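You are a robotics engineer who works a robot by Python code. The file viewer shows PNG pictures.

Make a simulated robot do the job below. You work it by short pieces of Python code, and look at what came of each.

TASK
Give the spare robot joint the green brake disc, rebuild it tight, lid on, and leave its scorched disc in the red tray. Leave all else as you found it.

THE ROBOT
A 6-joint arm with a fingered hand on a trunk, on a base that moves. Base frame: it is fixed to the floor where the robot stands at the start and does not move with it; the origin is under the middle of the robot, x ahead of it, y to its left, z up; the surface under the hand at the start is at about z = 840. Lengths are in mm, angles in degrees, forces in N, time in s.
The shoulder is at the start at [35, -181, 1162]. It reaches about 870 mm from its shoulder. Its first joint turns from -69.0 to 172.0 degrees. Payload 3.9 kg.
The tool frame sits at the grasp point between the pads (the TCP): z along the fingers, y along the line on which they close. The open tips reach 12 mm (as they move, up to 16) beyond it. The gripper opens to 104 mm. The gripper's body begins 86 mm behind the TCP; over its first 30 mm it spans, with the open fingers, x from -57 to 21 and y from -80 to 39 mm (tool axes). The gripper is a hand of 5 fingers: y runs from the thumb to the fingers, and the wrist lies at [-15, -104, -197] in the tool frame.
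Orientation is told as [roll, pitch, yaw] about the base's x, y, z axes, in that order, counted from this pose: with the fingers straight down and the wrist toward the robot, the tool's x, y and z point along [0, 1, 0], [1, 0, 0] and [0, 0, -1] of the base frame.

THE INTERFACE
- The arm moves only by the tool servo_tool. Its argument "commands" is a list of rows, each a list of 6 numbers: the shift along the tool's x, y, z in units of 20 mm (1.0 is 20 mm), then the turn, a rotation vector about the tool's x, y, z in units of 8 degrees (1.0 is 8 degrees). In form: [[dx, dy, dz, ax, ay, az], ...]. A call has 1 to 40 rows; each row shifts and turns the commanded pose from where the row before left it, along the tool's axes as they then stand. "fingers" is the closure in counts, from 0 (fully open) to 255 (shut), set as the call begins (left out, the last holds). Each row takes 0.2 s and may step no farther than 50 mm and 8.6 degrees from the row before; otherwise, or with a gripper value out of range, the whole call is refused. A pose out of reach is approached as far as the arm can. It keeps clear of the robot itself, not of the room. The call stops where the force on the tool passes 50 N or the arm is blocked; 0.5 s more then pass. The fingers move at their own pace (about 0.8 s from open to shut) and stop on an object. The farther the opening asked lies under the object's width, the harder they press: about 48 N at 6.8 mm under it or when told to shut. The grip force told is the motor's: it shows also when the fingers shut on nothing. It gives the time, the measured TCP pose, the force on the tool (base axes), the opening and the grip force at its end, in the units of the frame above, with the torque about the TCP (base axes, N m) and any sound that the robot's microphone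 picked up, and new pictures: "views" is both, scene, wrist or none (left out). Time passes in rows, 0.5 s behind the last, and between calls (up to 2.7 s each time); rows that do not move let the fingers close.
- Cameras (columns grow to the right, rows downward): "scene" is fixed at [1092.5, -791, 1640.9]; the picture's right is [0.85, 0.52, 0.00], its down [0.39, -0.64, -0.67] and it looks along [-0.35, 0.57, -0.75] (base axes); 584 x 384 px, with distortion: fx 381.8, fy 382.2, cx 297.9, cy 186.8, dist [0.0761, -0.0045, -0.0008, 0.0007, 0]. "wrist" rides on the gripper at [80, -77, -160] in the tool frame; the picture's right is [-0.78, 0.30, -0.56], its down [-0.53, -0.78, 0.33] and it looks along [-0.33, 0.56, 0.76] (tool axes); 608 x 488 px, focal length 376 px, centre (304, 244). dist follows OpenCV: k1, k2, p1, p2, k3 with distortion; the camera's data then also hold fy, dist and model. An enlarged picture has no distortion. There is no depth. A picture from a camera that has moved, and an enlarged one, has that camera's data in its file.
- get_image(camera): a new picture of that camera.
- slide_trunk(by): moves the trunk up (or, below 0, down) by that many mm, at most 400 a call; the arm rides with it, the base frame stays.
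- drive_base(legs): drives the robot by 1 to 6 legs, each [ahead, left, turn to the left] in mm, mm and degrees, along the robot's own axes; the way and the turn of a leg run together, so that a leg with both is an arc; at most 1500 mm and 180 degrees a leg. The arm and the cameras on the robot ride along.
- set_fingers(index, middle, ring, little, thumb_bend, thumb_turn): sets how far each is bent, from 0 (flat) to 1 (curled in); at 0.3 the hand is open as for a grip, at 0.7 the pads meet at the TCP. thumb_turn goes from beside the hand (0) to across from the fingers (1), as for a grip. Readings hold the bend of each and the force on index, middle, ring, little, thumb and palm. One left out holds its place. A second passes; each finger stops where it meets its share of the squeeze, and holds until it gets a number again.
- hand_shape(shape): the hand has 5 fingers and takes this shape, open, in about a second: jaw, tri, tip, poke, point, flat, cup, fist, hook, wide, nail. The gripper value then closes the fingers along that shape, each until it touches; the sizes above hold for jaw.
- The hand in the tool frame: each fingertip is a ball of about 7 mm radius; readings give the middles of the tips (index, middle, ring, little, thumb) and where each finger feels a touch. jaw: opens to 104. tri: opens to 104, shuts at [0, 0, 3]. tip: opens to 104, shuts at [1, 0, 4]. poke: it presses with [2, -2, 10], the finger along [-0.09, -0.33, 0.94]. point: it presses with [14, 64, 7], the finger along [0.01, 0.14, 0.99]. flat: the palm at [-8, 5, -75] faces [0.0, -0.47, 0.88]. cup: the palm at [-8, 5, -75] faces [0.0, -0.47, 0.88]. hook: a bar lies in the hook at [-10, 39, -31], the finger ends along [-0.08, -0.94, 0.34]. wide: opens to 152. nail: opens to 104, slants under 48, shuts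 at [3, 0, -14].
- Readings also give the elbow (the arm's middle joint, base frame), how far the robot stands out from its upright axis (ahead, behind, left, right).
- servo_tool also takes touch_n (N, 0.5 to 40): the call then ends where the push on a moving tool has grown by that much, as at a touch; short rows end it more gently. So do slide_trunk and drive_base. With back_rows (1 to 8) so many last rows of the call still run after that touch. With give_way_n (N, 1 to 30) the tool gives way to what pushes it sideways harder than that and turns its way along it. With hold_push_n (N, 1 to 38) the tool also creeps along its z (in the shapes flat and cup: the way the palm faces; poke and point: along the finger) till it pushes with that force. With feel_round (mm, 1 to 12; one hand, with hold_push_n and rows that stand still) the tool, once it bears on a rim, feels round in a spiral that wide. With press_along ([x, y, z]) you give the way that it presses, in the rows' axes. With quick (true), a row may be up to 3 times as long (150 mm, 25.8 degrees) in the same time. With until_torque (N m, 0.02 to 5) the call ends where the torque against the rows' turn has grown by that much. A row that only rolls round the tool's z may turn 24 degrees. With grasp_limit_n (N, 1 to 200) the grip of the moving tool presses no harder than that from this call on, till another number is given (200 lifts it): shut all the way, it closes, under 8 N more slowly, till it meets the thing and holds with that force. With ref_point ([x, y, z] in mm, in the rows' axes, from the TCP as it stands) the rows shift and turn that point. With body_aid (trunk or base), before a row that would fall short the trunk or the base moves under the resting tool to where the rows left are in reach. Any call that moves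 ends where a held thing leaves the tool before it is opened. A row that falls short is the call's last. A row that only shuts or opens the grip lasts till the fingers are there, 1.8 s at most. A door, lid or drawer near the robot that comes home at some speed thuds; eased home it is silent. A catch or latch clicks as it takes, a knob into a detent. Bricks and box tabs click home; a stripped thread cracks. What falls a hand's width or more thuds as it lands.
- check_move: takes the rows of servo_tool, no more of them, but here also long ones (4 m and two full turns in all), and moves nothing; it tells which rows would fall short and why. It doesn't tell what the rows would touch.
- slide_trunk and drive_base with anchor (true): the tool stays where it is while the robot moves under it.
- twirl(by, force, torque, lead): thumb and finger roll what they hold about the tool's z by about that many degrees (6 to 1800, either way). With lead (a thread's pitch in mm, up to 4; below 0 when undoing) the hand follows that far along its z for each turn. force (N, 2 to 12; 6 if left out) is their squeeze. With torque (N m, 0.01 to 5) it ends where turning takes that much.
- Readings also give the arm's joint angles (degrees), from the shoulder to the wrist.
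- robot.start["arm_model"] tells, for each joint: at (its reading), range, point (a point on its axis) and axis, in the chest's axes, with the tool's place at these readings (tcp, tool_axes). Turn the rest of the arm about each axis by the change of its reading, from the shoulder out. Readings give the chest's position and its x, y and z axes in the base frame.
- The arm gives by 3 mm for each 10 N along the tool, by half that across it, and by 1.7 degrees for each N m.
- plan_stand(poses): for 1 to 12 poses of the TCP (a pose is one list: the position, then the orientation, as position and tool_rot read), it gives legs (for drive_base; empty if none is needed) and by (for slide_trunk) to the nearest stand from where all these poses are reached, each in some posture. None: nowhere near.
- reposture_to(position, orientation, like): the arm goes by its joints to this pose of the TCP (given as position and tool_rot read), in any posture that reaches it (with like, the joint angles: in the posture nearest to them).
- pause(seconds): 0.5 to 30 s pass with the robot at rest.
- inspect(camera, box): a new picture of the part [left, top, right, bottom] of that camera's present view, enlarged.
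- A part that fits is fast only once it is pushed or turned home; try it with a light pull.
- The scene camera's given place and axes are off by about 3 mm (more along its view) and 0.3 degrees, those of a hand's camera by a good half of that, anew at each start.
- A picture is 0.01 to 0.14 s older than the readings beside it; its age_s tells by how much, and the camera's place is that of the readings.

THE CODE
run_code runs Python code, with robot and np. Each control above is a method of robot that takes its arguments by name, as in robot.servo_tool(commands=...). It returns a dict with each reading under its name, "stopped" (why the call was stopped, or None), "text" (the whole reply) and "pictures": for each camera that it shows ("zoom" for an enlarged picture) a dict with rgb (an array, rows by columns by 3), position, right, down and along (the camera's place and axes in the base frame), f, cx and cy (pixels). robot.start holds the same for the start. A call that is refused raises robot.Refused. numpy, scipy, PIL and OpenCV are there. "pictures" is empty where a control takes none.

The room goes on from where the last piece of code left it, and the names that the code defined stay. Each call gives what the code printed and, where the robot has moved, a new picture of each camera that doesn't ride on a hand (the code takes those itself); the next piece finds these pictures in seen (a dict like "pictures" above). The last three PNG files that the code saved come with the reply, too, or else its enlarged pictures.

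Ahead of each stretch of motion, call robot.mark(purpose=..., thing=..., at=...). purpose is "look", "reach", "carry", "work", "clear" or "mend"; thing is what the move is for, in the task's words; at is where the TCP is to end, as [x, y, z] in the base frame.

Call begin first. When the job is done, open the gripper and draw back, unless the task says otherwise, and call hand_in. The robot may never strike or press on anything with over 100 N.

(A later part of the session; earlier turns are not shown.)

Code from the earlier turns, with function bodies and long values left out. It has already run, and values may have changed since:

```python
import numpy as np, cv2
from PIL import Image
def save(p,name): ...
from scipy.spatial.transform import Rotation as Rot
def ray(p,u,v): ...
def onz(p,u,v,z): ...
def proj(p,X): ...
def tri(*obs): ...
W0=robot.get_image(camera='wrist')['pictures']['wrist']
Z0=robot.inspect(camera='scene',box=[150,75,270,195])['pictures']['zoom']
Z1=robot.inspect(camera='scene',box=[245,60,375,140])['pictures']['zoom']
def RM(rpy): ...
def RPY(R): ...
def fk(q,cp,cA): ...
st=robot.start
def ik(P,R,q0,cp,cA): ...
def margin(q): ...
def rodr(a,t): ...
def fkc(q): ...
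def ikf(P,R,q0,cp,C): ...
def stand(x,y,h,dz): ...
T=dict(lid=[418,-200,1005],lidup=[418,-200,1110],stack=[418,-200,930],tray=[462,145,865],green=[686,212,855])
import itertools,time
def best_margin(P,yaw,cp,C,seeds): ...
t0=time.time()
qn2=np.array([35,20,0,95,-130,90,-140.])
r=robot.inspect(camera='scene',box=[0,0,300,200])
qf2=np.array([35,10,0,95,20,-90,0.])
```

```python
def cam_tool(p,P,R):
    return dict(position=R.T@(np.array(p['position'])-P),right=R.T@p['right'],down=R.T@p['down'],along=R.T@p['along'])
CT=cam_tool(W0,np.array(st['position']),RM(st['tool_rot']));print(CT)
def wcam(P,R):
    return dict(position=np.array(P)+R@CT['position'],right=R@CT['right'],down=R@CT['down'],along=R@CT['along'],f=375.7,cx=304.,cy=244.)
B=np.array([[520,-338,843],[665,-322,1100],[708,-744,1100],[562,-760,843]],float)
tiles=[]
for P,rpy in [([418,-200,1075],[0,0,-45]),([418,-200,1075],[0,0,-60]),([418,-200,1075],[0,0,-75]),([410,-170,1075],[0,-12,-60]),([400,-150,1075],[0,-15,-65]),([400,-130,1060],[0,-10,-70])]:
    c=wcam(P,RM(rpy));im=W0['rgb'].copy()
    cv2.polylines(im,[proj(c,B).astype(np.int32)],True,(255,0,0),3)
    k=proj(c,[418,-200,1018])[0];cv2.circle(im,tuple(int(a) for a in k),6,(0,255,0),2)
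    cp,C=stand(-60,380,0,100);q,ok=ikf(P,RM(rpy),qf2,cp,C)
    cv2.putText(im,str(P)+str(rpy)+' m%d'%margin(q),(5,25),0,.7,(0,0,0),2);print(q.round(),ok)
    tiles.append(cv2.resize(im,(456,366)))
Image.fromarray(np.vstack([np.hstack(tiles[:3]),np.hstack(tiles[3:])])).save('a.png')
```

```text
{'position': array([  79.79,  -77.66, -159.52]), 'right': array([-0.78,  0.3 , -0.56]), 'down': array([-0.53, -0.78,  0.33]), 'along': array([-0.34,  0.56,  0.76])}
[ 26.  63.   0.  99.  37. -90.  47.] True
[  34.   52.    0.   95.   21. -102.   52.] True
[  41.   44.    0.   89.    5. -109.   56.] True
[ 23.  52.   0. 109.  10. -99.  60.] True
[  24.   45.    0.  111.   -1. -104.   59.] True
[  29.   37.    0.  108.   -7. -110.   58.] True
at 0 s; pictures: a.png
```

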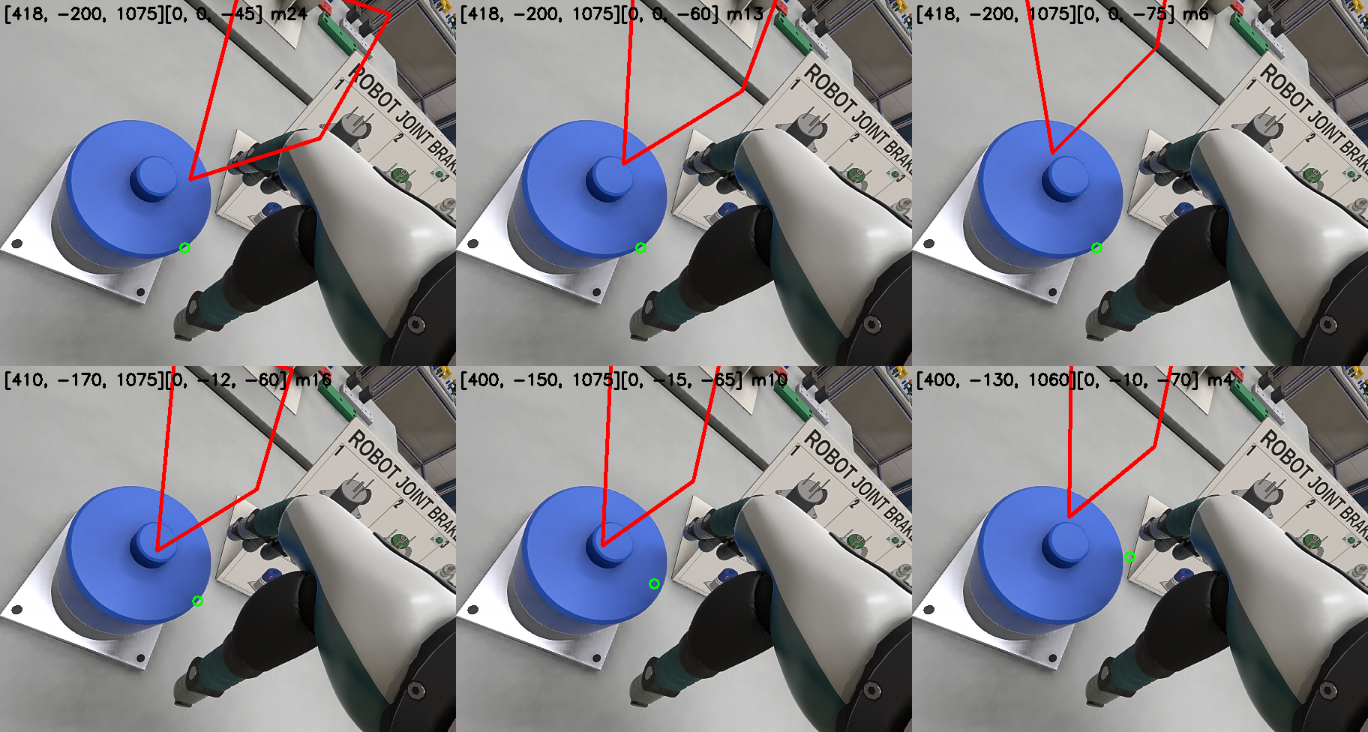

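```python
poly=np.array([(228,488),(232,420),(310,350),(320,300),(345,285),(345,255),(300,232),(305,205),(400,170),(440,175),(608,295),(608,488)],np.int32)
mask=np.ones((488,608),np.uint8);cv2.fillPoly(mask,[poly],0);mask[0]=mask[-1]=0;mask[:,0]=mask[:,-1]=0
DT=cv2.distanceTransform(mask,cv2.DIST_L2,3)
G=np.array([B[0]*(1-a)*(1-b)+B[1]*(1-a)*b+B[2]*a*b+B[3]*a*(1-b) for a in np.linspace(0,1,9) for b in np.linspace(0,0.9,7)])
res=[]
cp,C=stand(-60,380,0,100)
for P in ([400,-150,1110],[380,-100,1130],[380,-170,1130],[360,-50,1140]):
  for roll in range(-40,41,10):
    for pitch in range(-50,11,10):
      for yaw in range(-80,11,10):
        c=wcam(P,RM([roll,pitch,yaw]));uv=proj(c,G)
        if (uv<0).any() or (uv[:,0]>607).any() or (uv[:,1]>487).any(): continue
        m=DT[uv[:,1].astype(int),uv[:,0].astype(int)].min()
        if m>6:
            ang=np.degrees(Rot.from_matrix(RM([roll,pitch,yaw])@RM([0,0,-20]).T).magnitude())
            q,ok=ikf(P,RM([roll,pitch,yaw]),qf2,cp,C)
            res.append((round(ang),P,[roll,pitch,yaw],round(float(m)),ok,round(margin(q)),q.round()))
res.sort(key=lambda a:a[0])
for a in res[:25]:print(a)
```

```text
(29, [360, -50, 1140], [-20, 10, -40], 7, True, -21, array([  49.,   26.,    0.,  109.,  -11., -136.,    7.]))
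(30, [380, -100, 1130], [0, 0, -50], 10, True, 1, array([  30.,   60.,    0.,  120.,   36., -114.,   61.]))
(30, [360, -50, 1140], [0, 0, -50], 11, True, -13, array([  35.,   48.,    0.,  128.,   27., -128.,   58.]))
(34, [380, -100, 1130], [-10, -10, -50], 8, True, -4, array([  35.,   39.,    0.,  118.,   -2., -119.,   35.]))
(34, [380, -170, 1130], [-10, -10, -50], 12, True, 9, array([  25.,   62.,    0.,  114.,   22., -106.,   51.]))
(34, [360, -50, 1140], [-10, -10, -50], 13, True, -11, array([  39.,   27.,    0.,  123.,  -17., -126.,   24.]))
(36, [400, -150, 1110], [-30, 0, -40], 10, True, 2, array([  43.,   33.,    0.,   97.,  -14., -113.,    6.]))
(36, [380, -100, 1130], [-30, 0, -40], 15, True, -5, array([  45.,   26.,    0.,  105.,  -22., -120.,    1.]))
(36, [380, -170, 1130], [-20, -20, -40], 7, True, 18, array([ 13.,  66.,   0., 120.,  12., -97.,  51.]))
(36, [360, -50, 1140], [-30, 0, -40], 18, True, -10, array([  46.,   18.,    0.,  111.,  -34., -125.,   -6.]))
(36, [360, -50, 1140], [-30, 10, -40], 11, True, -17, array([  50.,   20.,    0.,  104.,  -29., -132.,   -8.]))
(39, [400, -150, 1110], [-30, -10, -40], 13, True, 9, array([  36.,   33.,    0.,  104.,  -17., -106.,   12.]))
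(39, [400, -150, 1110], [-20, -10, -50], 7, True, 5, array([  38.,   36.,    0.,  103.,  -13., -110.,   24.]))
(39, [380, -100, 1130], [-30, -10, -40], 16, True, 1, array([  39.,   26.,    0.,  111.,  -26., -114.,    5.]))
(39, [380, -100, 1130], [-20, -10, -50], 16, True, -3, array([  40.,   29.,    0.,  111.,  -21., -118.,   18.]))
(39, [380, -170, 1130], [-30, -10, -40], 14, True, 6, array([  35.,   42.,    0.,  108.,   -9., -109.,   15.]))
(39, [380, -170, 1130], [-10, -20, -50], 9, False, 19, array([ 10.,  73.,   0., 120.,  20., -96.,  68.]))
(39, [360, -50, 1140], [-30, -10, -40], 15, True, -2, array([  41.,   16.,    0.,  117.,  -39., -117.,   -3.]))
(39, [360, -50, 1140], [-20, -10, -50], 19, True, -8, array([  42.,   19.,    0.,  116.,  -34., -123.,   10.]))
(41, [400, -150, 1110], [0, -10, -60], 19, True, 7, array([  28.,   52.,    0.,  113.,   13., -108.,   58.]))
(41, [380, -100, 1130], [0, -10, -60], 25, True, -4, array([  32.,   44.,    0.,  121.,    5., -119.,   53.]))
(41, [380, -170, 1130], [0, -10, -60], 19, False, 17, array([ 15.,  77.,   0., 117.,  35., -98.,  77.]))
(41, [360, -50, 1140], [0, -10, -60], 23, True, -13, array([  37.,   30.,    0.,  126.,  -11., -128.,   41.]))
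(43, [400, -150, 1110], [-30, -20, -40], 25, True, 16, array([ 30.,  34.,   0., 109., -22., -99.,  19.]))
(43, [400, -150, 1110], [-20, -30, -40], 8, True, 24, array([ 16.,  46.,   0., 118., -13., -91.,  41.]))
at 0 s; pictures: none, as the robot has not moved
```

```python
T2=dict(look=([400,-150,1110],[-10,-15,-52]),lidup=([418,-200,1100],[0,0,0]),lid=([418,-200,1005],[0,0,0]),stack=([418,-200,920],[0,0,0]),nutL=([390,-170,970],[0,0,0]),nutR=([390,-230,970],[0,0,0]),tray=([462,145,865],[0,0,10]),green=([686,212,858],[0,0,10]),greenup=([686,212,920],[0,0,10]),put=([560,-30,860],[0,0,0]))
def mg(P,rpy,cp,C):
    q,ok=ikf(P,RM(rpy),qf2,cp,C)
    if not ok: return -99,q
    x,r,ps,ax=fkc(q);J=np.vstack([np.cross(ax,x-ps).T/300,ax.T]);sv=np.linalg.svd(J)[1][-1]
    return int(min(margin(q),sv*200)),q
print(list(T2))
for x in (-70,-50,-30):
  for y in (340,400,460):
    for dz in (0,40,80):
      cp,C=stand(x,y,0,dz)
      print((x,y,dz),[mg(P,r,cp,C)[0] for P,r in T2.values()])
```

```text
['look', 'lidup', 'lid', 'stack', 'nutL', 'nutR', 'tray', 'green', 'greenup', 'put']
(-70, 340, 0) [-2, 13, 18, 19, -99, -99, 15, 15, 15, 32]
(-70, 340, 40) [0, 24, 15, 27, -99, -99, 19, 9, 15, 38]
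(-70, 340, 80) [3, 19, 19, 36, -99, -99, 19, -99, 15, 41]
(-70, 400, 0) [2, 12, 26, 28, -99, 8, 17, 20, 20, 36]
(-70, 400, 40) [5, 21, 25, 32, -99, 8, 24, 8, 20, 42]
(-70, 400, 80) [9, 27, 27, 37, -99, 20, 30, -99, 20, 47]
(-70, 460, 0) [10, 14, 27, 28, 8, 22, 23, 13, 26, 40]
(-70, 460, 40) [14, 18, 27, 29, 8, 23, 28, -99, 21, 46]
(-70, 460, 80) [19, 24, 28, 29, 20, 24, 34, -99, 0, 41]
(-50, 340, 0) [-5, 20, -99, -99, -99, -99, 14, 14, 14, 31]
(-50, 340, 40) [-2, -99, -99, -99, -99, -99, 19, 14, 14, 36]
(-50, 340, 80) [1, -99, -99, 21, -99, -99, 19, 15, 14, 42]
(-50, 400, 0) [0, 15, 7, 9, -99, -99, 16, 20, 20, 34]
(-50, 400, 40) [4, 20, 0, 20, -99, -99, 23, 20, 20, 40]
(-50, 400, 80) [9, 12, 8, 29, -99, -99, 29, 20, 20, 46]
(-50, 460, 0) [9, 13, 24, 25, -99, 10, 23, 26, 26, 38]
(-50, 460, 40) [15, 19, 24, 28, -99, 19, 29, 26, 26, 44]
(-50, 460, 80) [10, 24, 25, 30, -99, 22, 34, 16, 26, 49]
(-30, 340, 0) [-8, -99, -99, -99, -99, -99, 12, 14, 13, 29]
(-30, 340, 40) [-5, -99, -99, -99, -99, -99, 19, 14, 14, 35]
(-30, 340, 80) [-1, -99, -99, -99, -99, -99, 19, 14, 14, 41]
(-30, 400, 0) [0, 14, -99, -99, -99, -99, 15, 20, 20, 33]
(-30, 400, 40) [6, -99, -99, -99, -99, -99, 22, 20, 20, 39]
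(-30, 400, 80) [-99, -99, -99, 12, -99, -99, 29, 20, 20, 44]
(-30, 460, 0) [-99, 13, 11, 16, -99, 4, 24, 27, 27, 37]
(-30, 460, 40) [-99, 15, 14, 22, -99, 7, 27, 27, 27, 43]
(-30, 460, 80) [-99, 12, 9, 27, -99, 14, 31, 26, 27, 48]
at 0 s; pictures: none, as the robot has not moved
```

```python
print(list(T2))
for x in (-60,-80,-100,-130):
  for y in (430,480,530):
    for dz in (0,40,80):
      cp,C=stand(x,y,0,dz)
      print((x,y,dz),[mg(P,r,cp,C)[0] for P,r in T2.values()])
```

```text
['look', 'lidup', 'lid', 'stack', 'nutL', 'nutR', 'tray', 'green', 'greenup', 'put']
(-60, 430, 0) [5, 12, 25, 26, -99, 10, 19, 23, 23, 37]
(-60, 430, 40) [9, 20, 24, 30, -99, 9, 25, 23, 23, 43]
(-60, 430, 80) [14, 25, 26, 34, -99, 21, 32, -99, 23, 48]
(-60, 480, 0) [13, 16, 23, 25, 10, 18, 25, 25, 28, 41]
(-60, 480, 40) [17, 19, 24, 25, 13, 19, 31, 10, 28, 44]
(-60, 480, 80) [22, 23, 25, 24, 19, 19, 36, -99, 21, 39]
(-60, 530, 0) [20, -99, -99, -99, 20, -99, 32, -99, 19, 27]
(-60, 530, 40) [25, -99, -99, -99, 21, -99, 37, -99, 10, 18]
(-60, 530, 80) [22, -99, -99, -99, 22, -99, 41, -99, -99, -99]
(-80, 430, 0) [7, 12, 27, 32, 7, 24, 20, -99, 16, 39]
(-80, 430, 40) [10, 18, 31, 34, 11, 25, 26, -99, 3, 45]
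(-80, 430, 80) [14, 25, 32, 36, 19, 28, 32, -99, -99, 46]
(-80, 480, 0) [14, 6, 20, 22, 23, 14, 25, -99, -99, 39]
(-80, 480, 40) [18, 16, 22, 21, 25, 15, 30, -99, -99, 33]
(-80, 480, 80) [22, 20, 22, 16, 27, 12, 36, -99, -99, 23]
(-80, 530, 0) [22, -99, -99, -99, 19, -99, 30, -99, -99, -99]
(-80, 530, 40) [25, -99, -99, -99, 20, -99, 35, -99, -99, -99]
(-80, 530, 80) [29, -99, -99, -99, 19, -99, 40, -99, -99, -99]
(-100, 430, 0) [10, 14, 25, 34, 26, 27, 21, -99, -99, 42]
(-100, 430, 40) [13, 18, 31, 35, 28, 28, 27, -99, -99, 42]
(-100, 430, 80) [16, 23, 34, 34, 32, 29, 33, -99, -99, 34]
(-100, 480, 0) [16, -99, 11, 13, 28, -99, 25, -99, -99, 24]
(-100, 480, 40) [19, -99, 14, 7, 29, -99, 31, -99, -99, 12]
(-100, 480, 80) [23, 9, 13, -99, 31, -99, 36, -99, -99, -99]
(-100, 530, 0) [24, -99, -99, -99, 13, -99, 29, -99, -99, -99]
(-100, 530, 40) [27, -99, -99, -99, 13, -99, 35, -99, -99, -99]
(-100, 530, 80) [30, -99, -99, -99, 9, -99, 40, -99, -99, -99]
(-130, 430, 0) [14, 18, 26, 30, 31, 25, 23, -99, -99, 24]
(-130, 430, 40) [17, 22, 30, 29, 36, 25, 29, -99, -99, 10]
(-130, 430, 80) [20, 25, 30, 25, 39, 24, 34, -99, -99, -99]
(-130, 480, 0) [21, -99, -99, -99, 28, -99, 26, -99, -99, -99]
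(-130, 480, 40) [23, -99, -99, -99, 29, -99, 32, -99, -99, -99]
(-130, 480, 80) [26, -99, -99, -99, 29, -99, 38, -99, -99, -99]
(-130, 530, 0) [29, -99, -99, -99, -99, -99, 30, -99, -99, -99]
(-130, 530, 40) [31, -99, -99, -99, -99, -99, 35, -99, -99, -99]
(-130, 530, 80) [34, -99, -99, -99, -99, -99, 40, -99, -99, -99]
at 0 s; pictures: none, as the robot has not moved
```

```python
r=robot.inspect(camera='scene',box=[0,0,330,217]);p=r['pictures']['zoom'];im=p['rgb'].copy()
for (x,y),col in [((0,0),(0,255,255)),((-100,420),(255,0,0))]:
    for z in (0,):
        a=np.linspace(0,2*np.pi,40);pts=np.c_[x+290*np.cos(a),y+290*np.sin(a),np.full(40,z)]
        cv2.polylines(im,[proj(p,pts).astype(np.int32)],True,col,1)
Image.fromarray(cv2.resize(im,None,fx=1.6,fy=1.6)).save('a.png')
```

```text
at 0 s; pictures: a.png
```

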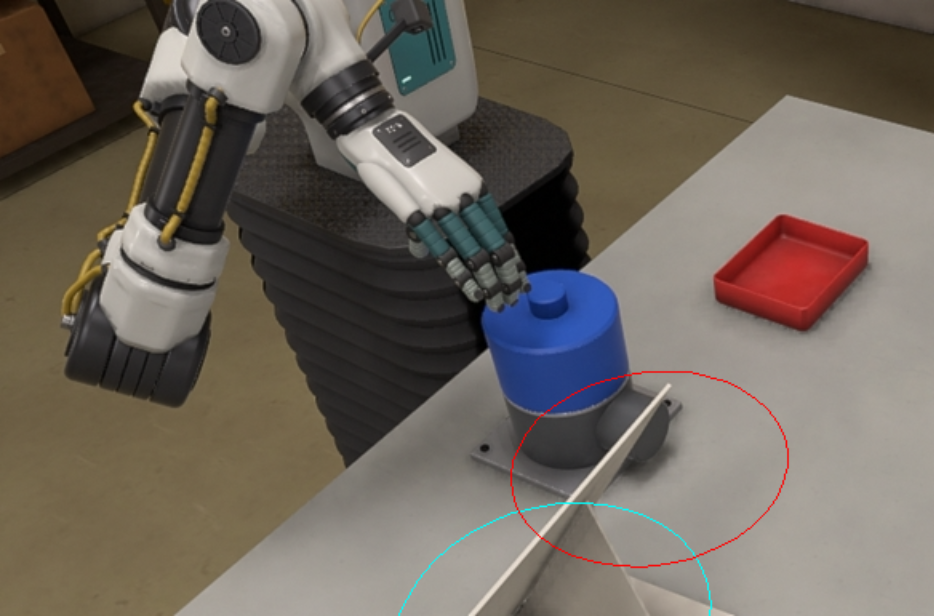

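```python
def brief(r):
    print({k:r.get(k) for k in ['stopped','clock','position','tool_rot','ft_force','moment','grip_width','grip_force','finger forces','joint angles']})
    global last
    last=r
robot.mark(purpose='reach',thing='lid of the spare robot joint',at=[400,-150,1115])
r=robot.slide_trunk(by=60);brief(r)
r=robot.drive_base(legs=[[-100,420,0]]);print(r['text']);last=r
cp=np.array(r['chest position']);C=np.array(r['chest axes']).T
for n,(P,rp) in T2.items(): print(n,mg(P,rp,cp,C))
```

```text
{'stopped': None, 'clock': 1.4, 'position': [381.8, -252.4, 1123.6], 'tool_rot': [0.3, -0.3, 0.1], 'ft_force': [-0.1, 0.9, 0.7], 'moment': [0.01, -0.01, -0.03], 'grip_width': 103.5, 'grip_force': 0.1, 'finger forces': [0.1, 0.0, 0.1, 0.0, 0.1, 0.0], 'joint angles': [44.6, 52.8, 0.0, 128.1, -117.9, 115.9, -146.8]}
clock: 4.6
position: [279.8, 173.6, 1124.2]
tool_rot: [0.3, -0.4, 0.4]
ft_force: [-0.6, 0.0, 0.1]
moment: [-0.02, -0.04, -0.02]
grip_width: 103.5
grip_force: 0.1
shape: jaw
bend: [0.3, 0.3, 0.3, 0.3, 0.3, 0.97]
finger forces: [0.0, 0.0, 0.0, 0.0, 0.0, 0.1]
fingertips: [[6.4, 57.9, 3.1], [-11.4, 58.5, 3.6], [-27.9, 59.0, -0.2], [-42.8, 56.3, -19.1], [0.0, -59.4, 1.9]]
joint angles: [44.9, 52.6, 0.0, 128.1, -117.9, 116.1, -146.8]
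elbow: [79.7, -25.1, 1096.0]
trunk travel left (down, up): [-330.0, 127.0]
robot x, y, heading: [-101.6, 421.1, 0.2]
stands out: [458.0, 291.0, 284.0, 528.0]
chest position: [-120.4, 416.5, 1225.8]
chest axes: [[0.999, 0.0046, -0.0447], [-0.0045, 1.0, 0.0028], [0.0447, -0.0026, 0.999]]
look (15, array([ 43.77,  38.36,   0.  ,  92.41,  -6.94, -99.27,  29.65]))
lidup (21, array([ 63.55,  51.39,   0.  ,  59.37,  45.52, -93.4 , -23.31]))
lid (33, array([ 47.22,  53.42,   0.  ,  62.7 ,  53.49, -81.23, -21.65]))
stack (35, array([ 40.08,  50.88,   0.  ,  58.23,  54.94, -71.06, -25.32]))
nutL (35, array([ 25.35,  62.14,   0.  ,  80.05,  64.63, -71.37,  -9.02]))
nutR (30, array([ 40.83,  57.67,   0.  ,  59.8 ,  60.58, -75.54, -25.79]))
tray (31, array([ 26.76,  11.77,   0.  ,  95.58,  17.49, -83.04,  -7.37]))
green (-99, array([ 65.86,  -0.06,   0.  ,  26.25,   6.06, -51.58, -11.02]))
greenup (-99, array([ 71.05,  -0.01,   0.  ,  26.25,   6.12, -57.02, -10.74]))
put (29, array([ 56.8 ,  22.98,   0.  ,  38.79,  25.32, -60.03, -20.26]))
at 5 s; pictures: scene
```

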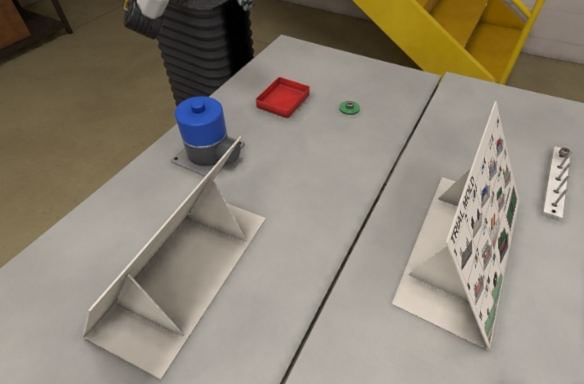

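```python
W1=robot.get_image(camera='wrist')['pictures']['wrist'];save(W1,'a.png')
ql=mg([400,-150,1115],[-10,-15,-52],cp,C)[1]
try:
    r=robot.reposture_to(position=[400,-150,1115],orientation=[-10,-15,-52],like=[float(a) for a in ql]);print(r['text']);last=r
    W2=robot.get_image(camera='wrist')['pictures']['wrist'];save(W2,'b.png')
except robot.Refused as e: print('refused',e)
```

```text
clock: 11.9
position: [400.3, -149.0, 1115.4]
tool_rot: [-10.0, -14.8, -51.9]
ft_force: [0.0, 0.5, 0.3]
moment: [-0.01, 0.01, -0.01]
grip_width: 103.7
grip_force: 0.1
shape: jaw
bend: [0.3, 0.3, 0.3, 0.3, 0.3, 0.97]
finger forces: [0.0, 0.0, 0.1, 0.0, 0.0, 0.0]
fingertips: [[6.4, 57.9, 3.1], [-11.4, 58.5, 3.6], [-27.9, 59.0, -0.2], [-42.8, 56.3, -19.1], [0.0, -59.4, 1.9]]
joint angles: [-21.2, 123.8, 0.0, 104.9, 55.3, -61.9, 97.4]
elbow: [20.7, -36.7, 1378.9]
trunk travel left (down, up): [-330.0, 127.0]
robot x, y, heading: [-101.6, 421.1, 0.2]
stands out: [551.0, 291.0, 284.0, 646.0]
chest position: [-120.4, 415.5, 1227.0]
chest axes: [[0.999, 0.0046, -0.0448], [-0.0045, 1.0, 0.0039], [0.0449, -0.0037, 0.999]]
at 12 s; pictures: scene, a.png, b.png
```

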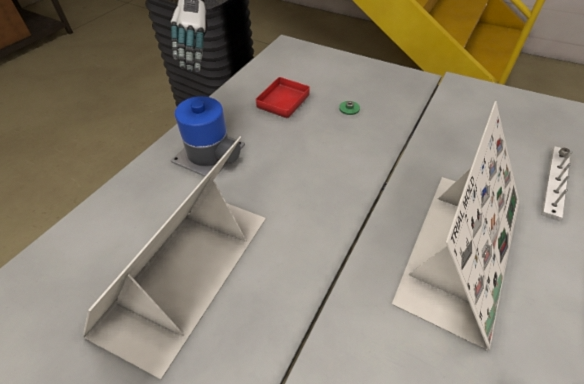

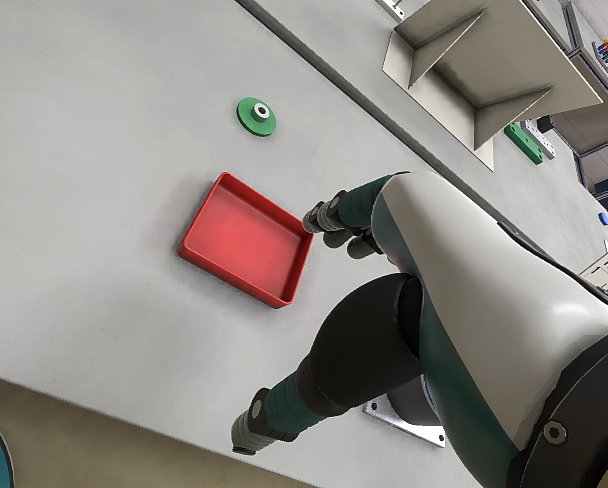

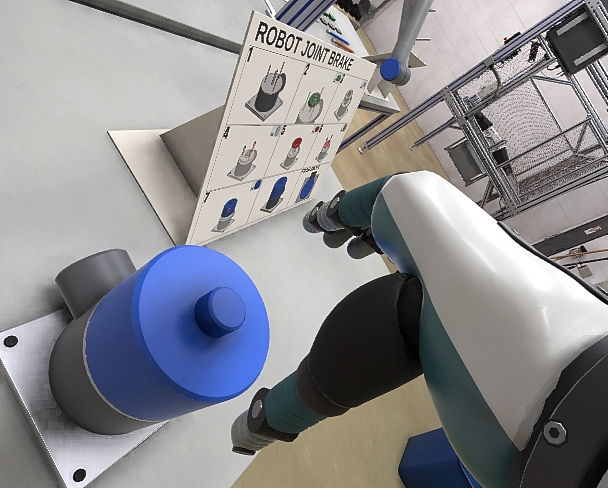

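```python
def rect(box,quad,size,name):
    p=robot.inspect(camera='wrist',box=box)['pictures']['zoom']
    o,_=ray(W2,0,0)
    q=np.array([proj(p,o+100*ray(W2,*uv)[1])[0] for uv in quad],np.float32)
    return p,q
quad=[(253,10),(377,63),(315,198),(188,247)]
H=None
out=np.zeros((1000,1414,3),np.float32);wt=np.zeros((1000,1414,1),np.float32)
for box in [[230,5,330,105],[290,30,390,130],[205,85,305,185],[270,100,370,200],[180,160,280,260],[240,140,340,240]]:
    p,q=rect(box,quad,None,None)
    H=cv2.getPerspectiveTransform(q,np.float32([[0,0],[1414,0],[1414,1000],[0,1000]]))
    w=cv2.warpPerspective(p['rgb'].astype(np.float32),H,(1414,1000),flags=cv2.INTER_CUBIC)
    m=np.zeros(p['rgb'].shape[:2],np.float32);m[3:-3,3:-3]=1
    m=cv2.warpPerspective(m,H,(1414,1000))[...,None]
    m=(m>.99)*(wt==0)
    out+=w*m;wt+=m
Image.fromarray(np.clip(out,0,255).astype(np.uint8)).save('a.png')
```

```text
at 12 s; pictures: a.png
```

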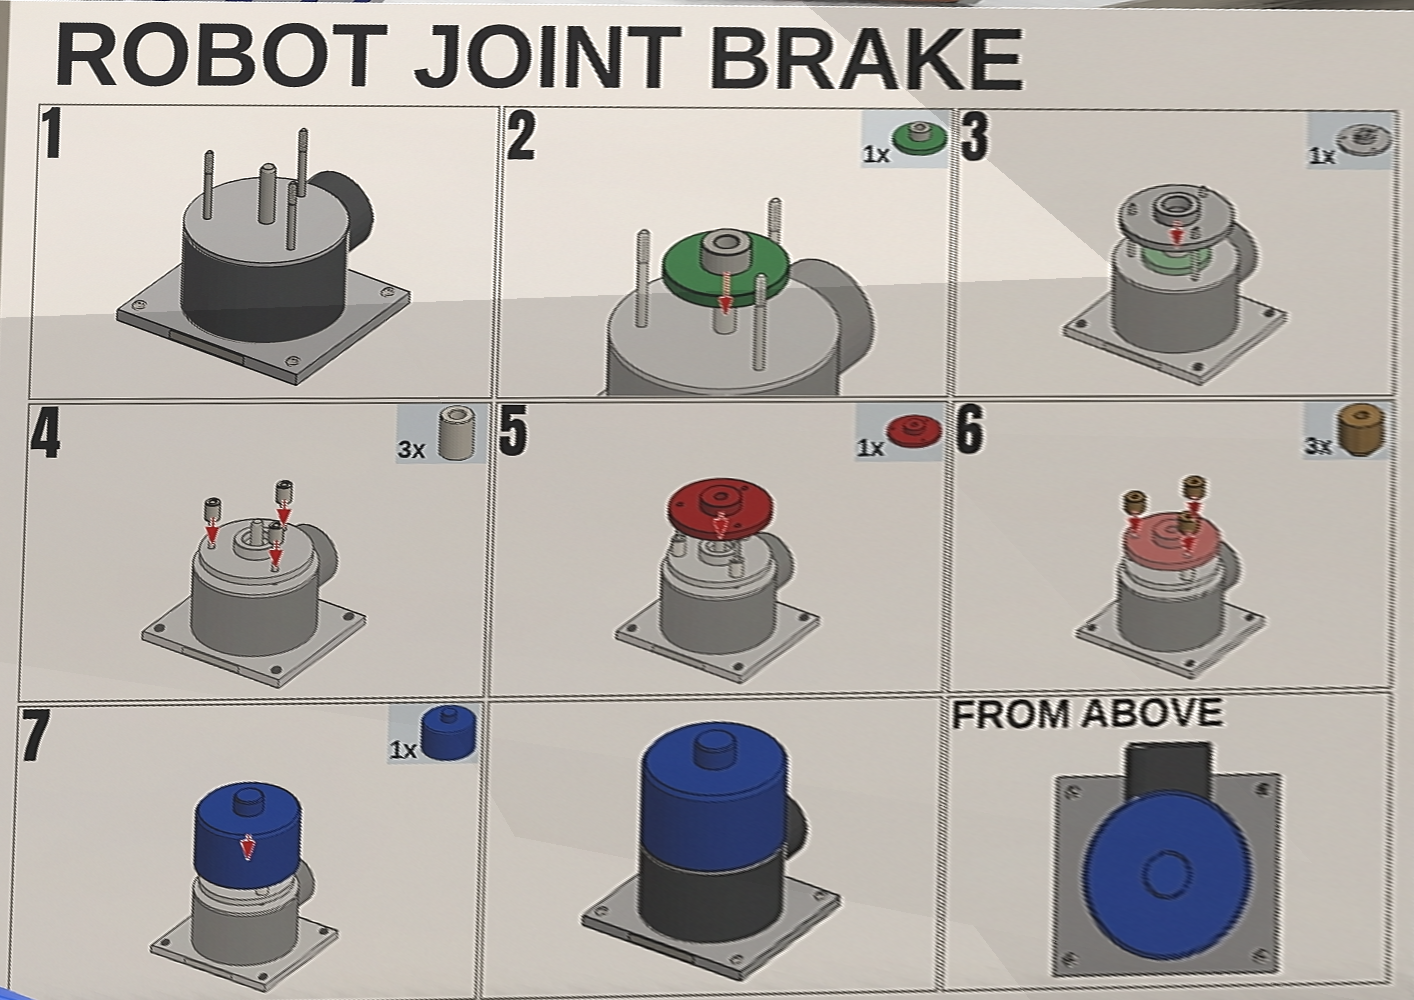

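```python
def zoom(cam,box,name=None):
    p=robot.inspect(camera=cam,box=[int(round(b)) for b in box])['pictures']['zoom']
    if name: save(p,name)
    return p
zoom('wrist',[295,70,375,134],'a.png');zoom('wrist',[270,120,350,184],'b.png')
ZL=zoom('wrist',[60,230,290,430],'c.png')
qu=np.array(last['joint angles']);cp=np.array(last['chest position']);C=np.array(last['chest axes']).T
def mg(P,rpy,cp,C,seed):
    q,ok=ikf(P,RM(rpy),seed,cp,C)
    if not ok: return -99,q
    x,r,ps,ax=fkc(q);J=np.vstack([np.cross(ax,x-ps).T/300,ax.T]);sv=np.linalg.svd(J)[1][-1]
    return int(min(margin(q),sv*200)),q
for n,P in dict(lidup=[418,-200,1100],lid=[418,-200,1005],stack=[418,-200,920],nutL=[385,-170,970],tray=[462,145,865],put=[560,-30,860],put2=[400,-30,860]).items():
    print(n)
    for yaw in (-75,-60,-45,-30,-15,0,20):
        m,q=mg(P,[0,0,yaw],cp,C,qu);m2,q2=mg(P,[0,0,yaw],cp,C,qf2);print('   ',yaw,m,q.round(),m2,q2.round())
```

```text
lidup
    -75 10 [-37. 136.   0.  77.  98. -52.  90.] 15 [  63.   36.    0.   61.   -9. -100.   43.]
    -60 16 [-32. 131.   0.  81.  93. -45.  78.] 17 [ 59.  41.   0.  68.   3. -98.  32.]
    -45 20 [-29. 127.   0.  81.  95. -39.  61.] 19 [ 56.  45.   0.  71.  16. -95.  22.]
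    -30 21 [-28. 126.   0.  78. 108. -34.  35.] 22 [ 55.  49.   0.  72.  29. -93.  10.]
    -15 18 [-31. 128.   0.  68. 139. -34.  -4.] 23 [ 57.  52.   0.  68.  39. -92.  -5.]
    0 -4 [-40. 131.   0.  52. 168. -46. -40.] 21 [ 63.  51.   0.  60.  46. -93. -23.]
    20 -99 [-69. 135.   0.   7. 200. -80. -66.] 13 [ 82.  48.   0.  35.  41. -97. -53.]
lid
    -75 12 [-48. 134.   0.  79.  90. -43. 102.] 22 [ 50.  37.   0.  64.  -4. -93.  50.]
    -60 18 [-43. 128.   0.  82.  81. -37.  92.] 25 [ 45.  42.   0.  70.   8. -89.  40.]
    -45 23 [-40. 124.   0.  83.  81. -29.  76.] 30 [ 41.  47.   0.  74.  21. -85.  28.]
    -30 19 [-39. 122.   0.  80.  95. -22.  48.] 34 [ 40.  51.   0.  74.  34. -81.  15.]
    -15 13 [-44. 128.   0.  68. 148. -22. -10.] 36 [ 41.  53.   0.  71.  45. -79.  -2.]
    0 -17 [-52. 130.   0.  51. 182. -38. -51.] 33 [ 47.  53.   0.  63.  54. -81. -21.]
    20 -42 [-75. 134.   0.  16. 206. -69. -73.] 19 [ 64.  50.   0.  41.  53. -89. -52.]
stack
    -75 4 [-61. 136.   0.  75.  86. -35. 112.] 31 [ 43.  35.   0.  60.  -4. -83.  56.]
    -60 8 [-58. 130.   0.  78.  73. -27. 106.] 36 [ 37.  40.   0.  66.   7. -79.  44.]
    -45 10 [-56. 125.   0.  78.  67. -19.  95.] 41 [ 34.  44.   0.  70.  19. -74.  31.]
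    -30 10 [-55. 123.   0.  77.  77.  -9.  71.] 45 [ 32.  48.   0.  70.  32. -70.  16.]
    -15 -99 [-54. 126.   0.  77. 120.  -4.  18.] 43 [ 34.  50.   0.  67.  45. -68.  -3.]
    0 -1 [-67. 121.   0.  53.  29.  31.  97.] 35 [ 40.  51.   0.  59.  55. -71. -25.]
    20 -99 [-90. 135.   0.  11. 218. -66. -78.] 9 [ 62.  47.   0.  30.  54. -79. -61.]
nutL
    -75 19 [-44. 128.   0.  92.  73. -48. 116.] 17 [ 36.  40.   0.  80.   2. -98.  58.]
    -60 27 [-39. 120.   0.  94.  63. -43. 105.] 23 [ 30.  46.   0.  86.  14. -92.  50.]
    -45 31 [-35. 113.   0.  94.  60. -37.  88.] 31 [ 24.  53.   0.  89.  27. -83.  41.]
    -30 34 [-31. 109.   0.  93.  65. -30.  66.] 36 [ 20.  59.   0.  90.  41. -75.  30.]
    -15 21 [-31. 110.   0.  90.  86. -22.  34.] 33 [ 19.  64.   0.  87.  55. -69.  13.]
    0 10 [-39. 121.   0.  75. 154. -23. -33.] 33 [ 23.  64.   0.  82.  66. -70.  -8.]
    20 -26 [-53. 127.   0.  52. 191. -47. -77.] 34 [ 35.  60.   0.  69.  73. -81. -37.]
tray
    -75 -35 [-66. 182.   0.  93. 103. -36. 148.] 16 [ 37.  -7.   0.  72. -42. -95.  70.]
    -60 -28 [-64. 176.   0.  99.  77. -33. 155.] 17 [ 33.  -6.   0.  79. -37. -90.  56.]
    -45 -21 [-62. 168.   0. 102.  53. -31. 158.] 19 [ 30.  -4.   0.  86. -29. -86.  41.]
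    -30 -14 [-62. 161.   0. 102.  32. -28. 157.] 22 [ 28.  -0.   0.  91. -18. -83.  27.]
    -15 -8 [-62. 155.   0.  98.  11. -22. 158.] 26 [ 26.   4.   0.  94.  -6. -82.  14.]
    0 -14 [-63. 153.   0.  87. -33. -10. 187.] 31 [ 26.   8.   0.  96.   8. -82.   1.]
    20 -85 [ -64.  161.    0.   77. -112.  -16.  257.] 31 [ 28.  14.   0.  94.  26. -84. -16.]
put
    -75 -99 [-97. 168.   0.  19. 139. -51.  88.] -99 [ 68.  11.   0.  12. -31. -64.  76.]
    -60 -17 [-84. 165.   0.  49. 120. -30.  95.] 24 [ 61.  13.   0.  26. -24. -62.  58.]
    -45 -14 [-80. 160.   0.  58. 104. -18.  95.] 36 [ 55.  15.   0.  38. -13. -61.  39.]
    -30 -12 [-79. 156.   0.  60.  94.  -7.  89.] 40 [ 52.  18.   0.  44.  -1. -60.  20.]
    -15 -15 [-81. 149.   0.  53.  45.   9. 121.] 40 [ 53.  20.   0.  45.  12. -60.   1.]
    0 -18 [-85. 148.   0.  46.  52.  22. 103.] 29 [ 57.  23.   0.  39.  25. -60. -20.]
    20 -99 [-93. 147.   0.  29.  50.  43.  94.] -99 [ 65.  25.   0.  26.  38. -64. -49.]
put2
    -75 0 [-62. 148.   0. 100.  66. -41. 152.] 19 [ 27.  18.   0.  84. -18. -95.  66.]
    -60 6 [-60. 140.   0. 102.  48. -39. 148.] 25 [ 22.  22.   0.  90.  -9. -90.  55.]
    -45 7 [-58. 133.   0. 102.  32. -34. 141.] 30 [ 18.  27.   0.  95.   1. -84.  44.]
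    -30 8 [-58. 127.   0.  99.  19. -26. 134.] 36 [ 15.  33.   0.  98.  13. -78.  33.]
    -15 8 [-57. 123.   0.  93.   0. -14. 135.] 42 [ 13.  39.   0.  98.  27. -72.  21.]
    0 -99 [-55. 119.   0.  92.   5.  -5. 114.] 46 [ 13.  43.   0.  97.  41. -68.   5.]
    20 7 [-58. 126.   0.  92.  71.  12.  38.] 45 [ 17.  47.   0.  91.  59. -70. -20.]
at 12 s; pictures: a.png, b.png, c.png
```

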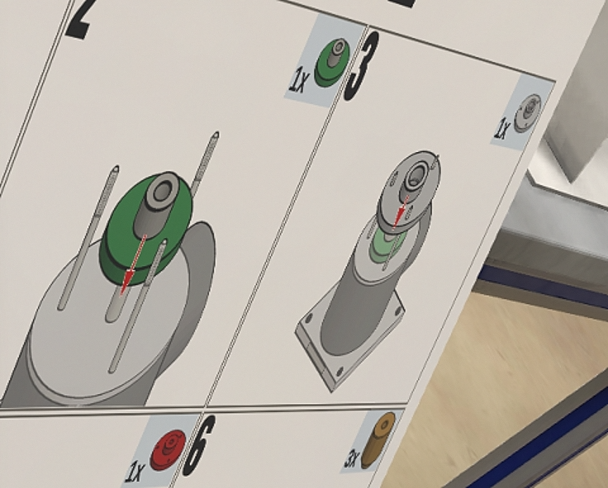

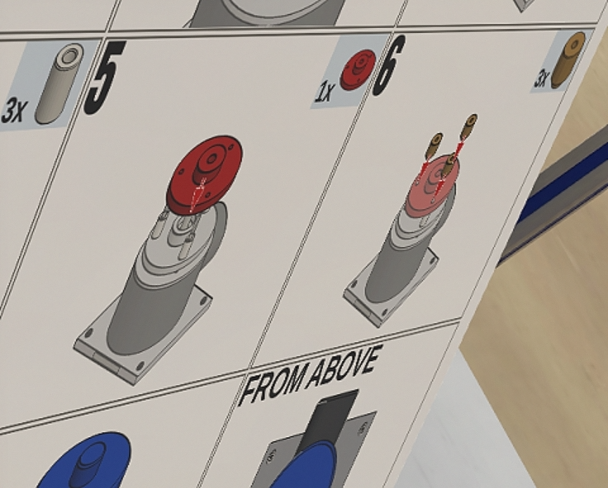

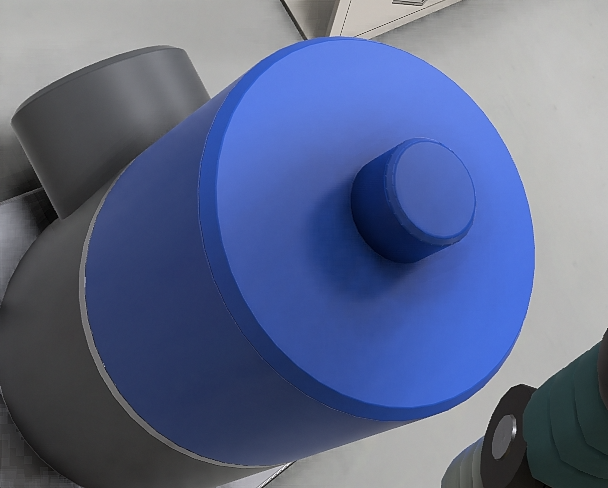

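```python
from scipy.ndimage import map_coordinates, gaussian_filter
def circ(c,r,n=72,a0=0,a1=360):
    a=np.radians(np.linspace(a0,a1,n));return np.c_[c[0]+r*np.cos(a),c[1]+r*np.sin(a),np.full(n,c[2])]
def overlay(p,curves,name=None,scale=2,pts=None):
    im=cv2.resize(p['rgb'],None,fx=scale,fy=scale,interpolation=cv2.INTER_CUBIC)
    for cv_ in curves:
        uv=(proj(p,cv_)+.5)*scale-.5
        for u in uv: cv2.circle(im,(int(round(u[0])),int(round(u[1]))),1,(255,255,0),-1)
    if pts is not None:
        for u in (proj(p,pts)+.5)*scale-.5: cv2.drawMarker(im,(int(round(u[0])),int(round(u[1]))),(255,0,255),cv2.MARKER_CROSS,10,1)
    if name: Image.fromarray(im).save(name)
    return im
print('knob',tri((ZL,435,187),(W0,208.5,234)))
print('knob3',tri((ZL,435,187),(W0,208.5,234),(Z0,251,92)))
print('bolt',tri((W2,11,342),(W0,23,325)), tri((W2,80,475),(W0,188,389)))
print('green',tri((W1,262,110.5),(Z1,471,207)))
q1=mg([418,-200,1100],[0,0,-10],cp,C,qf2)[1];print(q1)
for s in np.linspace(0,1,11):
    x,r_,ps,ax=fkc(qu*(1-s)+q1*s);print((cp+C@x).round(),(C@r_)[:,2])
```

```text
knob (array([ 419.84, -199.19, 1020.63]), [1.6, 1.6])
knob3 (array([ 419.59, -201.21, 1018.74]), [1.8, 2.6, 2.4])
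bolt (array([ 415.7 , -125.88,  855.72]), [61.8, 61.8]) (array([ 355.16, -227.54,  779.87]), [67.4, 67.4])
green (array([684.95, 220.09, 860.27]), [3.2, 3.2])
[ 58.67  51.76   0.    65.9   42.02 -91.9  -10.86]
[ 399. -147. 1120.] [ 0.02 -0.31 -0.95]
[ 381. -194. 1157.] [ 0.04 -0.33 -0.94]
[ 358. -235. 1179.] [ 0.04 -0.33 -0.94]
[ 334. -269. 1186.] [ 0.03 -0.3  -0.95]
[ 316. -292. 1179.] [ 0.02 -0.26 -0.96]
[ 305. -305. 1163.] [ 0.01 -0.21 -0.98]
[ 307. -307. 1142.] [-0.   -0.15 -0.99]
[ 320. -296. 1120.] [-0.01 -0.09 -1.  ]
[ 345. -275. 1104.] [-0.02 -0.05 -1.  ]
[ 379. -242. 1096.] [-0.01 -0.01 -1.  ]
[ 418. -200. 1100.] [-0. -0. -1.]
at 12 s; pictures: none, as the robot has not moved
```

```python
robot.mark(purpose='reach',thing='lid of the spare robot joint',at=[419,-200,1009])
r=robot.hand_shape(shape='tri');print(r['fingertips'],r['bend'])
q1=mg([419,-200,1090],[0,0,-5],cp,C,qf2)[1];print(q1)
try:
    r=robot.reposture_to(position=[419,-200,1090],orientation=[0,0,-5],like=[float(a) for a in q1]);print(r['text']);last=r
    W3=robot.get_image(camera='wrist')['pictures']['wrist'];save(W3,'b.png')
except robot.Refused as e: print('refused',e)
```

```text
[[8.3, 57.4, 2.9], [-8.3, 59.4, 4.1], [-25.0, -8.3, -51.3], [-36.0, -9.1, -54.5], [0.0, -59.4, 1.9]] [0.31, 0.3, 0.92, 0.92, 0.3, 0.97]
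[ 58.93  51.97   0.    63.53  45.   -91.2  -16.49]
clock: 16.5
position: [419.5, -200.5, 1089.0]
tool_rot: [0.1, 0.3, -4.9]
ft_force: [-0.8, 0.2, 0.2]
moment: [-0.02, 0.0, -0.03]
grip_width: 102.5
grip_force: 0.1
shape: tri
bend: [0.31, 0.3, 0.95, 0.96, 0.3, 0.97]
finger forces: [0.0, 0.0, 0.0, 0.0, 0.0, 0.1]
fingertips: [[8.3, 57.4, 2.9], [-8.3, 59.4, 4.1], [-25.0, -6.7, -55.6], [-37.0, -8.3, -61.2], [0.5, -60.0, 1.7]]
joint angles: [58.5, 52.3, 0.0, 65.1, 45.4, -92.1, -15.7]
elbow: [106.4, -20.3, 1137.8]
trunk travel left (down, up): [-330.0, 127.0]
robot x, y, heading: [-101.6, 421.1, 0.2]
stands out: [595.0, 291.0, 284.0, 687.0]
chest position: [-118.0, 415.6, 1225.5]
chest axes: [[0.999, 0.0047, -0.0453], [-0.0045, 1.0, 0.0043], [0.0453, -0.0041, 0.999]]
at 17 s; pictures: scene, b.png
```

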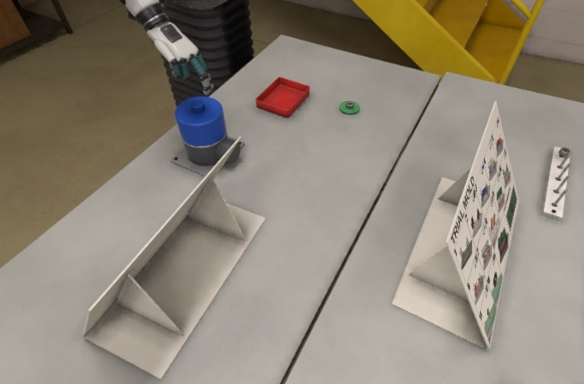

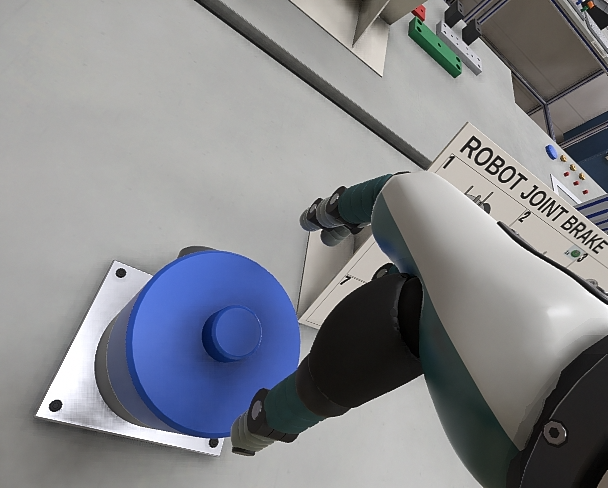

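```python
Z3=zoom('wrist',[20,235,320,476],'a.png')
def blob(p,u,v,rad=9,dark=True):
    g=p['rgb'].astype(float).mean(2);u0,v0=int(round(u)),int(round(v))
    w=g[v0-rad:v0+rad+1,u0-rad:u0+rad+1];yy,xx=np.mgrid[-rad:rad+1,-rad:rad+1]
    lo,hi=np.percentile(w,4),np.percentile(w,75)
    m=np.clip(((lo+hi)/2-w)/(hi-lo)*3+.5,0,1)*(xx**2+yy**2<=rad*rad)
    return u0+(m*xx).sum()/m.sum(),v0+(m*yy).sum()/m.sum()
bA=[(W0,*blob(W0,23,325,10)),(W2,*blob(W2,80,475,10)),(W3,*blob(W3,56,406,9))]
bB=[(W2,*blob(W2,11,342,9)),(W3,*blob(W3,121,273,8))]
bC=[(W0,*blob(W0,188,389,8)),(W1,*blob(W1,441,440,4))]
for b in (bA,bB): print([x[1:] for x in b],tri(*b))
print(tri(bC[0],(W3,213,442)))
crop=lambda p,u,v,s=20:cv2.resize(cv2.getRectSubPix(p['rgb'],(2*s+1,2*s+1),(u,v)),None,fx=7,fy=7,interpolation=cv2.INTER_CUBIC)
Image.fromarray(np.vstack([np.hstack([crop(W0,474,69),crop(W2,253,10),crop(W3,469,122),crop(W1,374,406)]),np.hstack([crop(W0,316,172),crop(W2,108,131),crop(W0,289,286),crop(W2,177,247)])])).save('b.png')
```

```text
[(np.float64(22.139900886217113), np.float64(324.5515926172769)), (np.float64(78.96398363846127), np.float64(474.9264639731503)), (np.float64(55.09628225662112), np.float64(405.35618239475724))] (array([ 354.58, -130.43,  853.  ]), [0.7, 0.9, 0.8])
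[(np.float64(10.30909810494948), np.float64(341.0264236159613)), (np.float64(120.4410502871879), np.float64(272.5533466182159))] (array([ 478.3 , -123.  ,  857.55]), [0.6, 0.6])
(array([ 362.38, -275.95,  847.6 ]), [0.1, 0.1])
at 17 s; pictures: a.png, b.png
```

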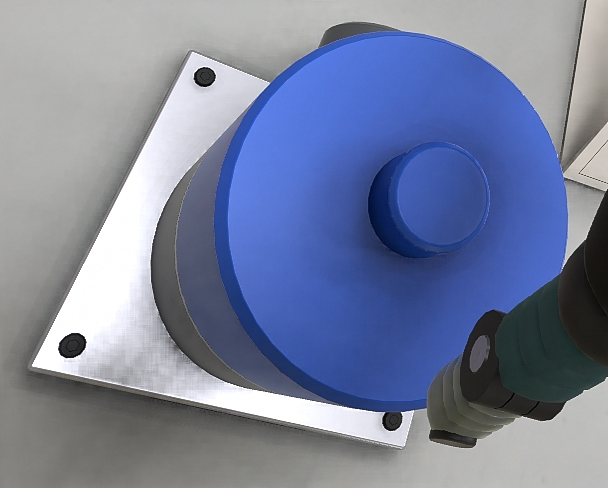

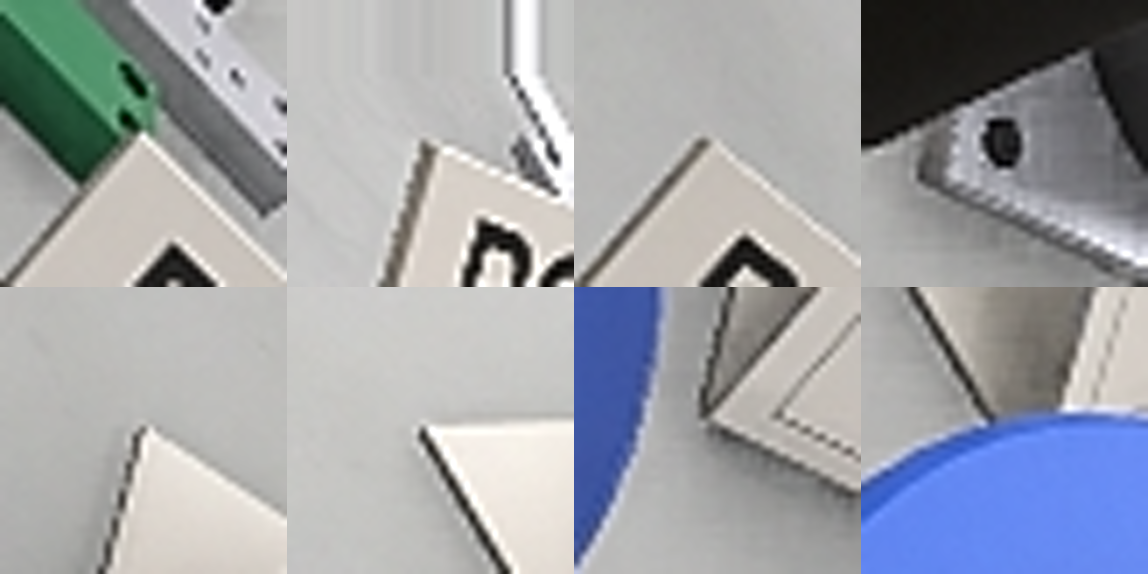

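```python
CAL={'w':np.zeros(6),'s':np.zeros(6)}
def kind(p): return 's' if abs(p['position'][2]-1640.9)<1 else 'w'
def cor(p,cal=None):
    cal=cal or CAL
    d=cal[kind(p)];A=np.array([p['right'],p['down'],p['along']]).T
    A2=A@Rot.from_rotvec(np.radians(d[3:])).as_matrix()
    q=dict(p);q['position']=np.array(p['position'])+A@d[:3];q['right'],q['down'],q['along']=A2.T
    q['cx']=p['cx']-.5;q['cy']=p['cy']-.5
    return q
def edges(p,c,r,a0=0,a1=360,n=60,w=5,sign=0,minq=3,sig=0.8):
    q=cor(p);P=circ(c,r,n,a0,a1);uv=proj(q,P);uv2=proj(q,circ(c,r*1.02,n,a0,a1))
    tg=proj(q,circ(c,r,n,a0+.5,a1+.5))-uv;nr=np.c_[tg[:,1],-tg[:,0]];nr/=np.linalg.norm(nr,axis=1)[:,None]
    nr*=np.sign(((uv2-uv)*nr).sum(1))[:,None]
    im=gaussian_filter(p['rgb'].astype(float),(sig,sig,0));s=np.arange(-w,w+.01,.25);out=[]
    for a,nn in zip(uv,nr):
        X=a+s[:,None]*nn
        if X.min()<1 or X[:,0].max()>im.shape[1]-2 or X[:,1].max()>im.shape[0]-2: continue
        t=np.array([-nn[1],nn[0]])
        v=sum(np.stack([map_coordinates(im[...,k],[X[:,1]+j*t[1],X[:,0]+j*t[0]],order=1) for k in range(3)],1) for j in (-1,0,1))/3
        g=np.gradient(v,axis=0)*4
        m=np.linalg.norm(g,axis=1) if sign==0 else sign*g.sum(1)/1.7
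        m=gaussian_filter(m,1.5);k=m.argmax()
        if 0<k<len(s)-1 and m[k]>minq: out.append(X[k])
    return np.array(out).reshape(-1,2)
def edge_res(q,E,c,r):
    # distance in px of edge points from projected horizontal circle
    d=np.c_[(E[:,0]-q['cx'])/q['f'],(E[:,1]-q['cy'])/q.get('fy',q['f']),np.ones(len(E))]@np.array([q['right'],q['down'],q['along']])
    X=q['position']+d*((c[2]-q['position'][2])/d[:,2])[:,None]
    a=np.arctan2(X[:,1]-c[1],X[:,0]-c[0]);rho=np.hypot(X[:,0]-c[0],X[:,1]-c[1])
    f=lambda a:proj(q,np.c_[c[0]+r*np.cos(a),c[1]+r*np.sin(a),np.full(len(a),c[2])])
    u=f(a);t=f(a+1e-3)-u;t/=np.linalg.norm(t,axis=1)[:,None]
    e=E-u
    return e[:,0]*t[:,1]-e[:,1]*t[:,0]
def show_edges(p,Es,name=None,scale=2,curves=()):
    im=overlay(cor(p),curves,None,scale)
    for E in Es:
        for u in (E+.5)*scale-.5: cv2.circle(im,(int(round(u[0])),int(round(u[1]))),1,(255,0,0),-1)
    if name: Image.fromarray(im).save(name)
    return im
print(tri((ZL,435,187),(W0,208.5,234),(Z3,442,195)))
print(tri((ZL,376,222),(W0,189.5,248),(Z3,399,215)))
ims=[overlay(cor(p),[circ([419.5,-200,1019],14),circ([419.5,-200,996],54)],None,1) for p in (W0,ZL,Z3)]
Image.fromarray(np.hstack(ims)).save('a.png')
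```

```text
(array([ 420.12, -199.02, 1020.72]), [1.5, 1.8, 0.6])
(array([ 418.32, -196.79,  992.35]), [1.9, 1.0, 1.2])
at 17 s; pictures: a.png
```

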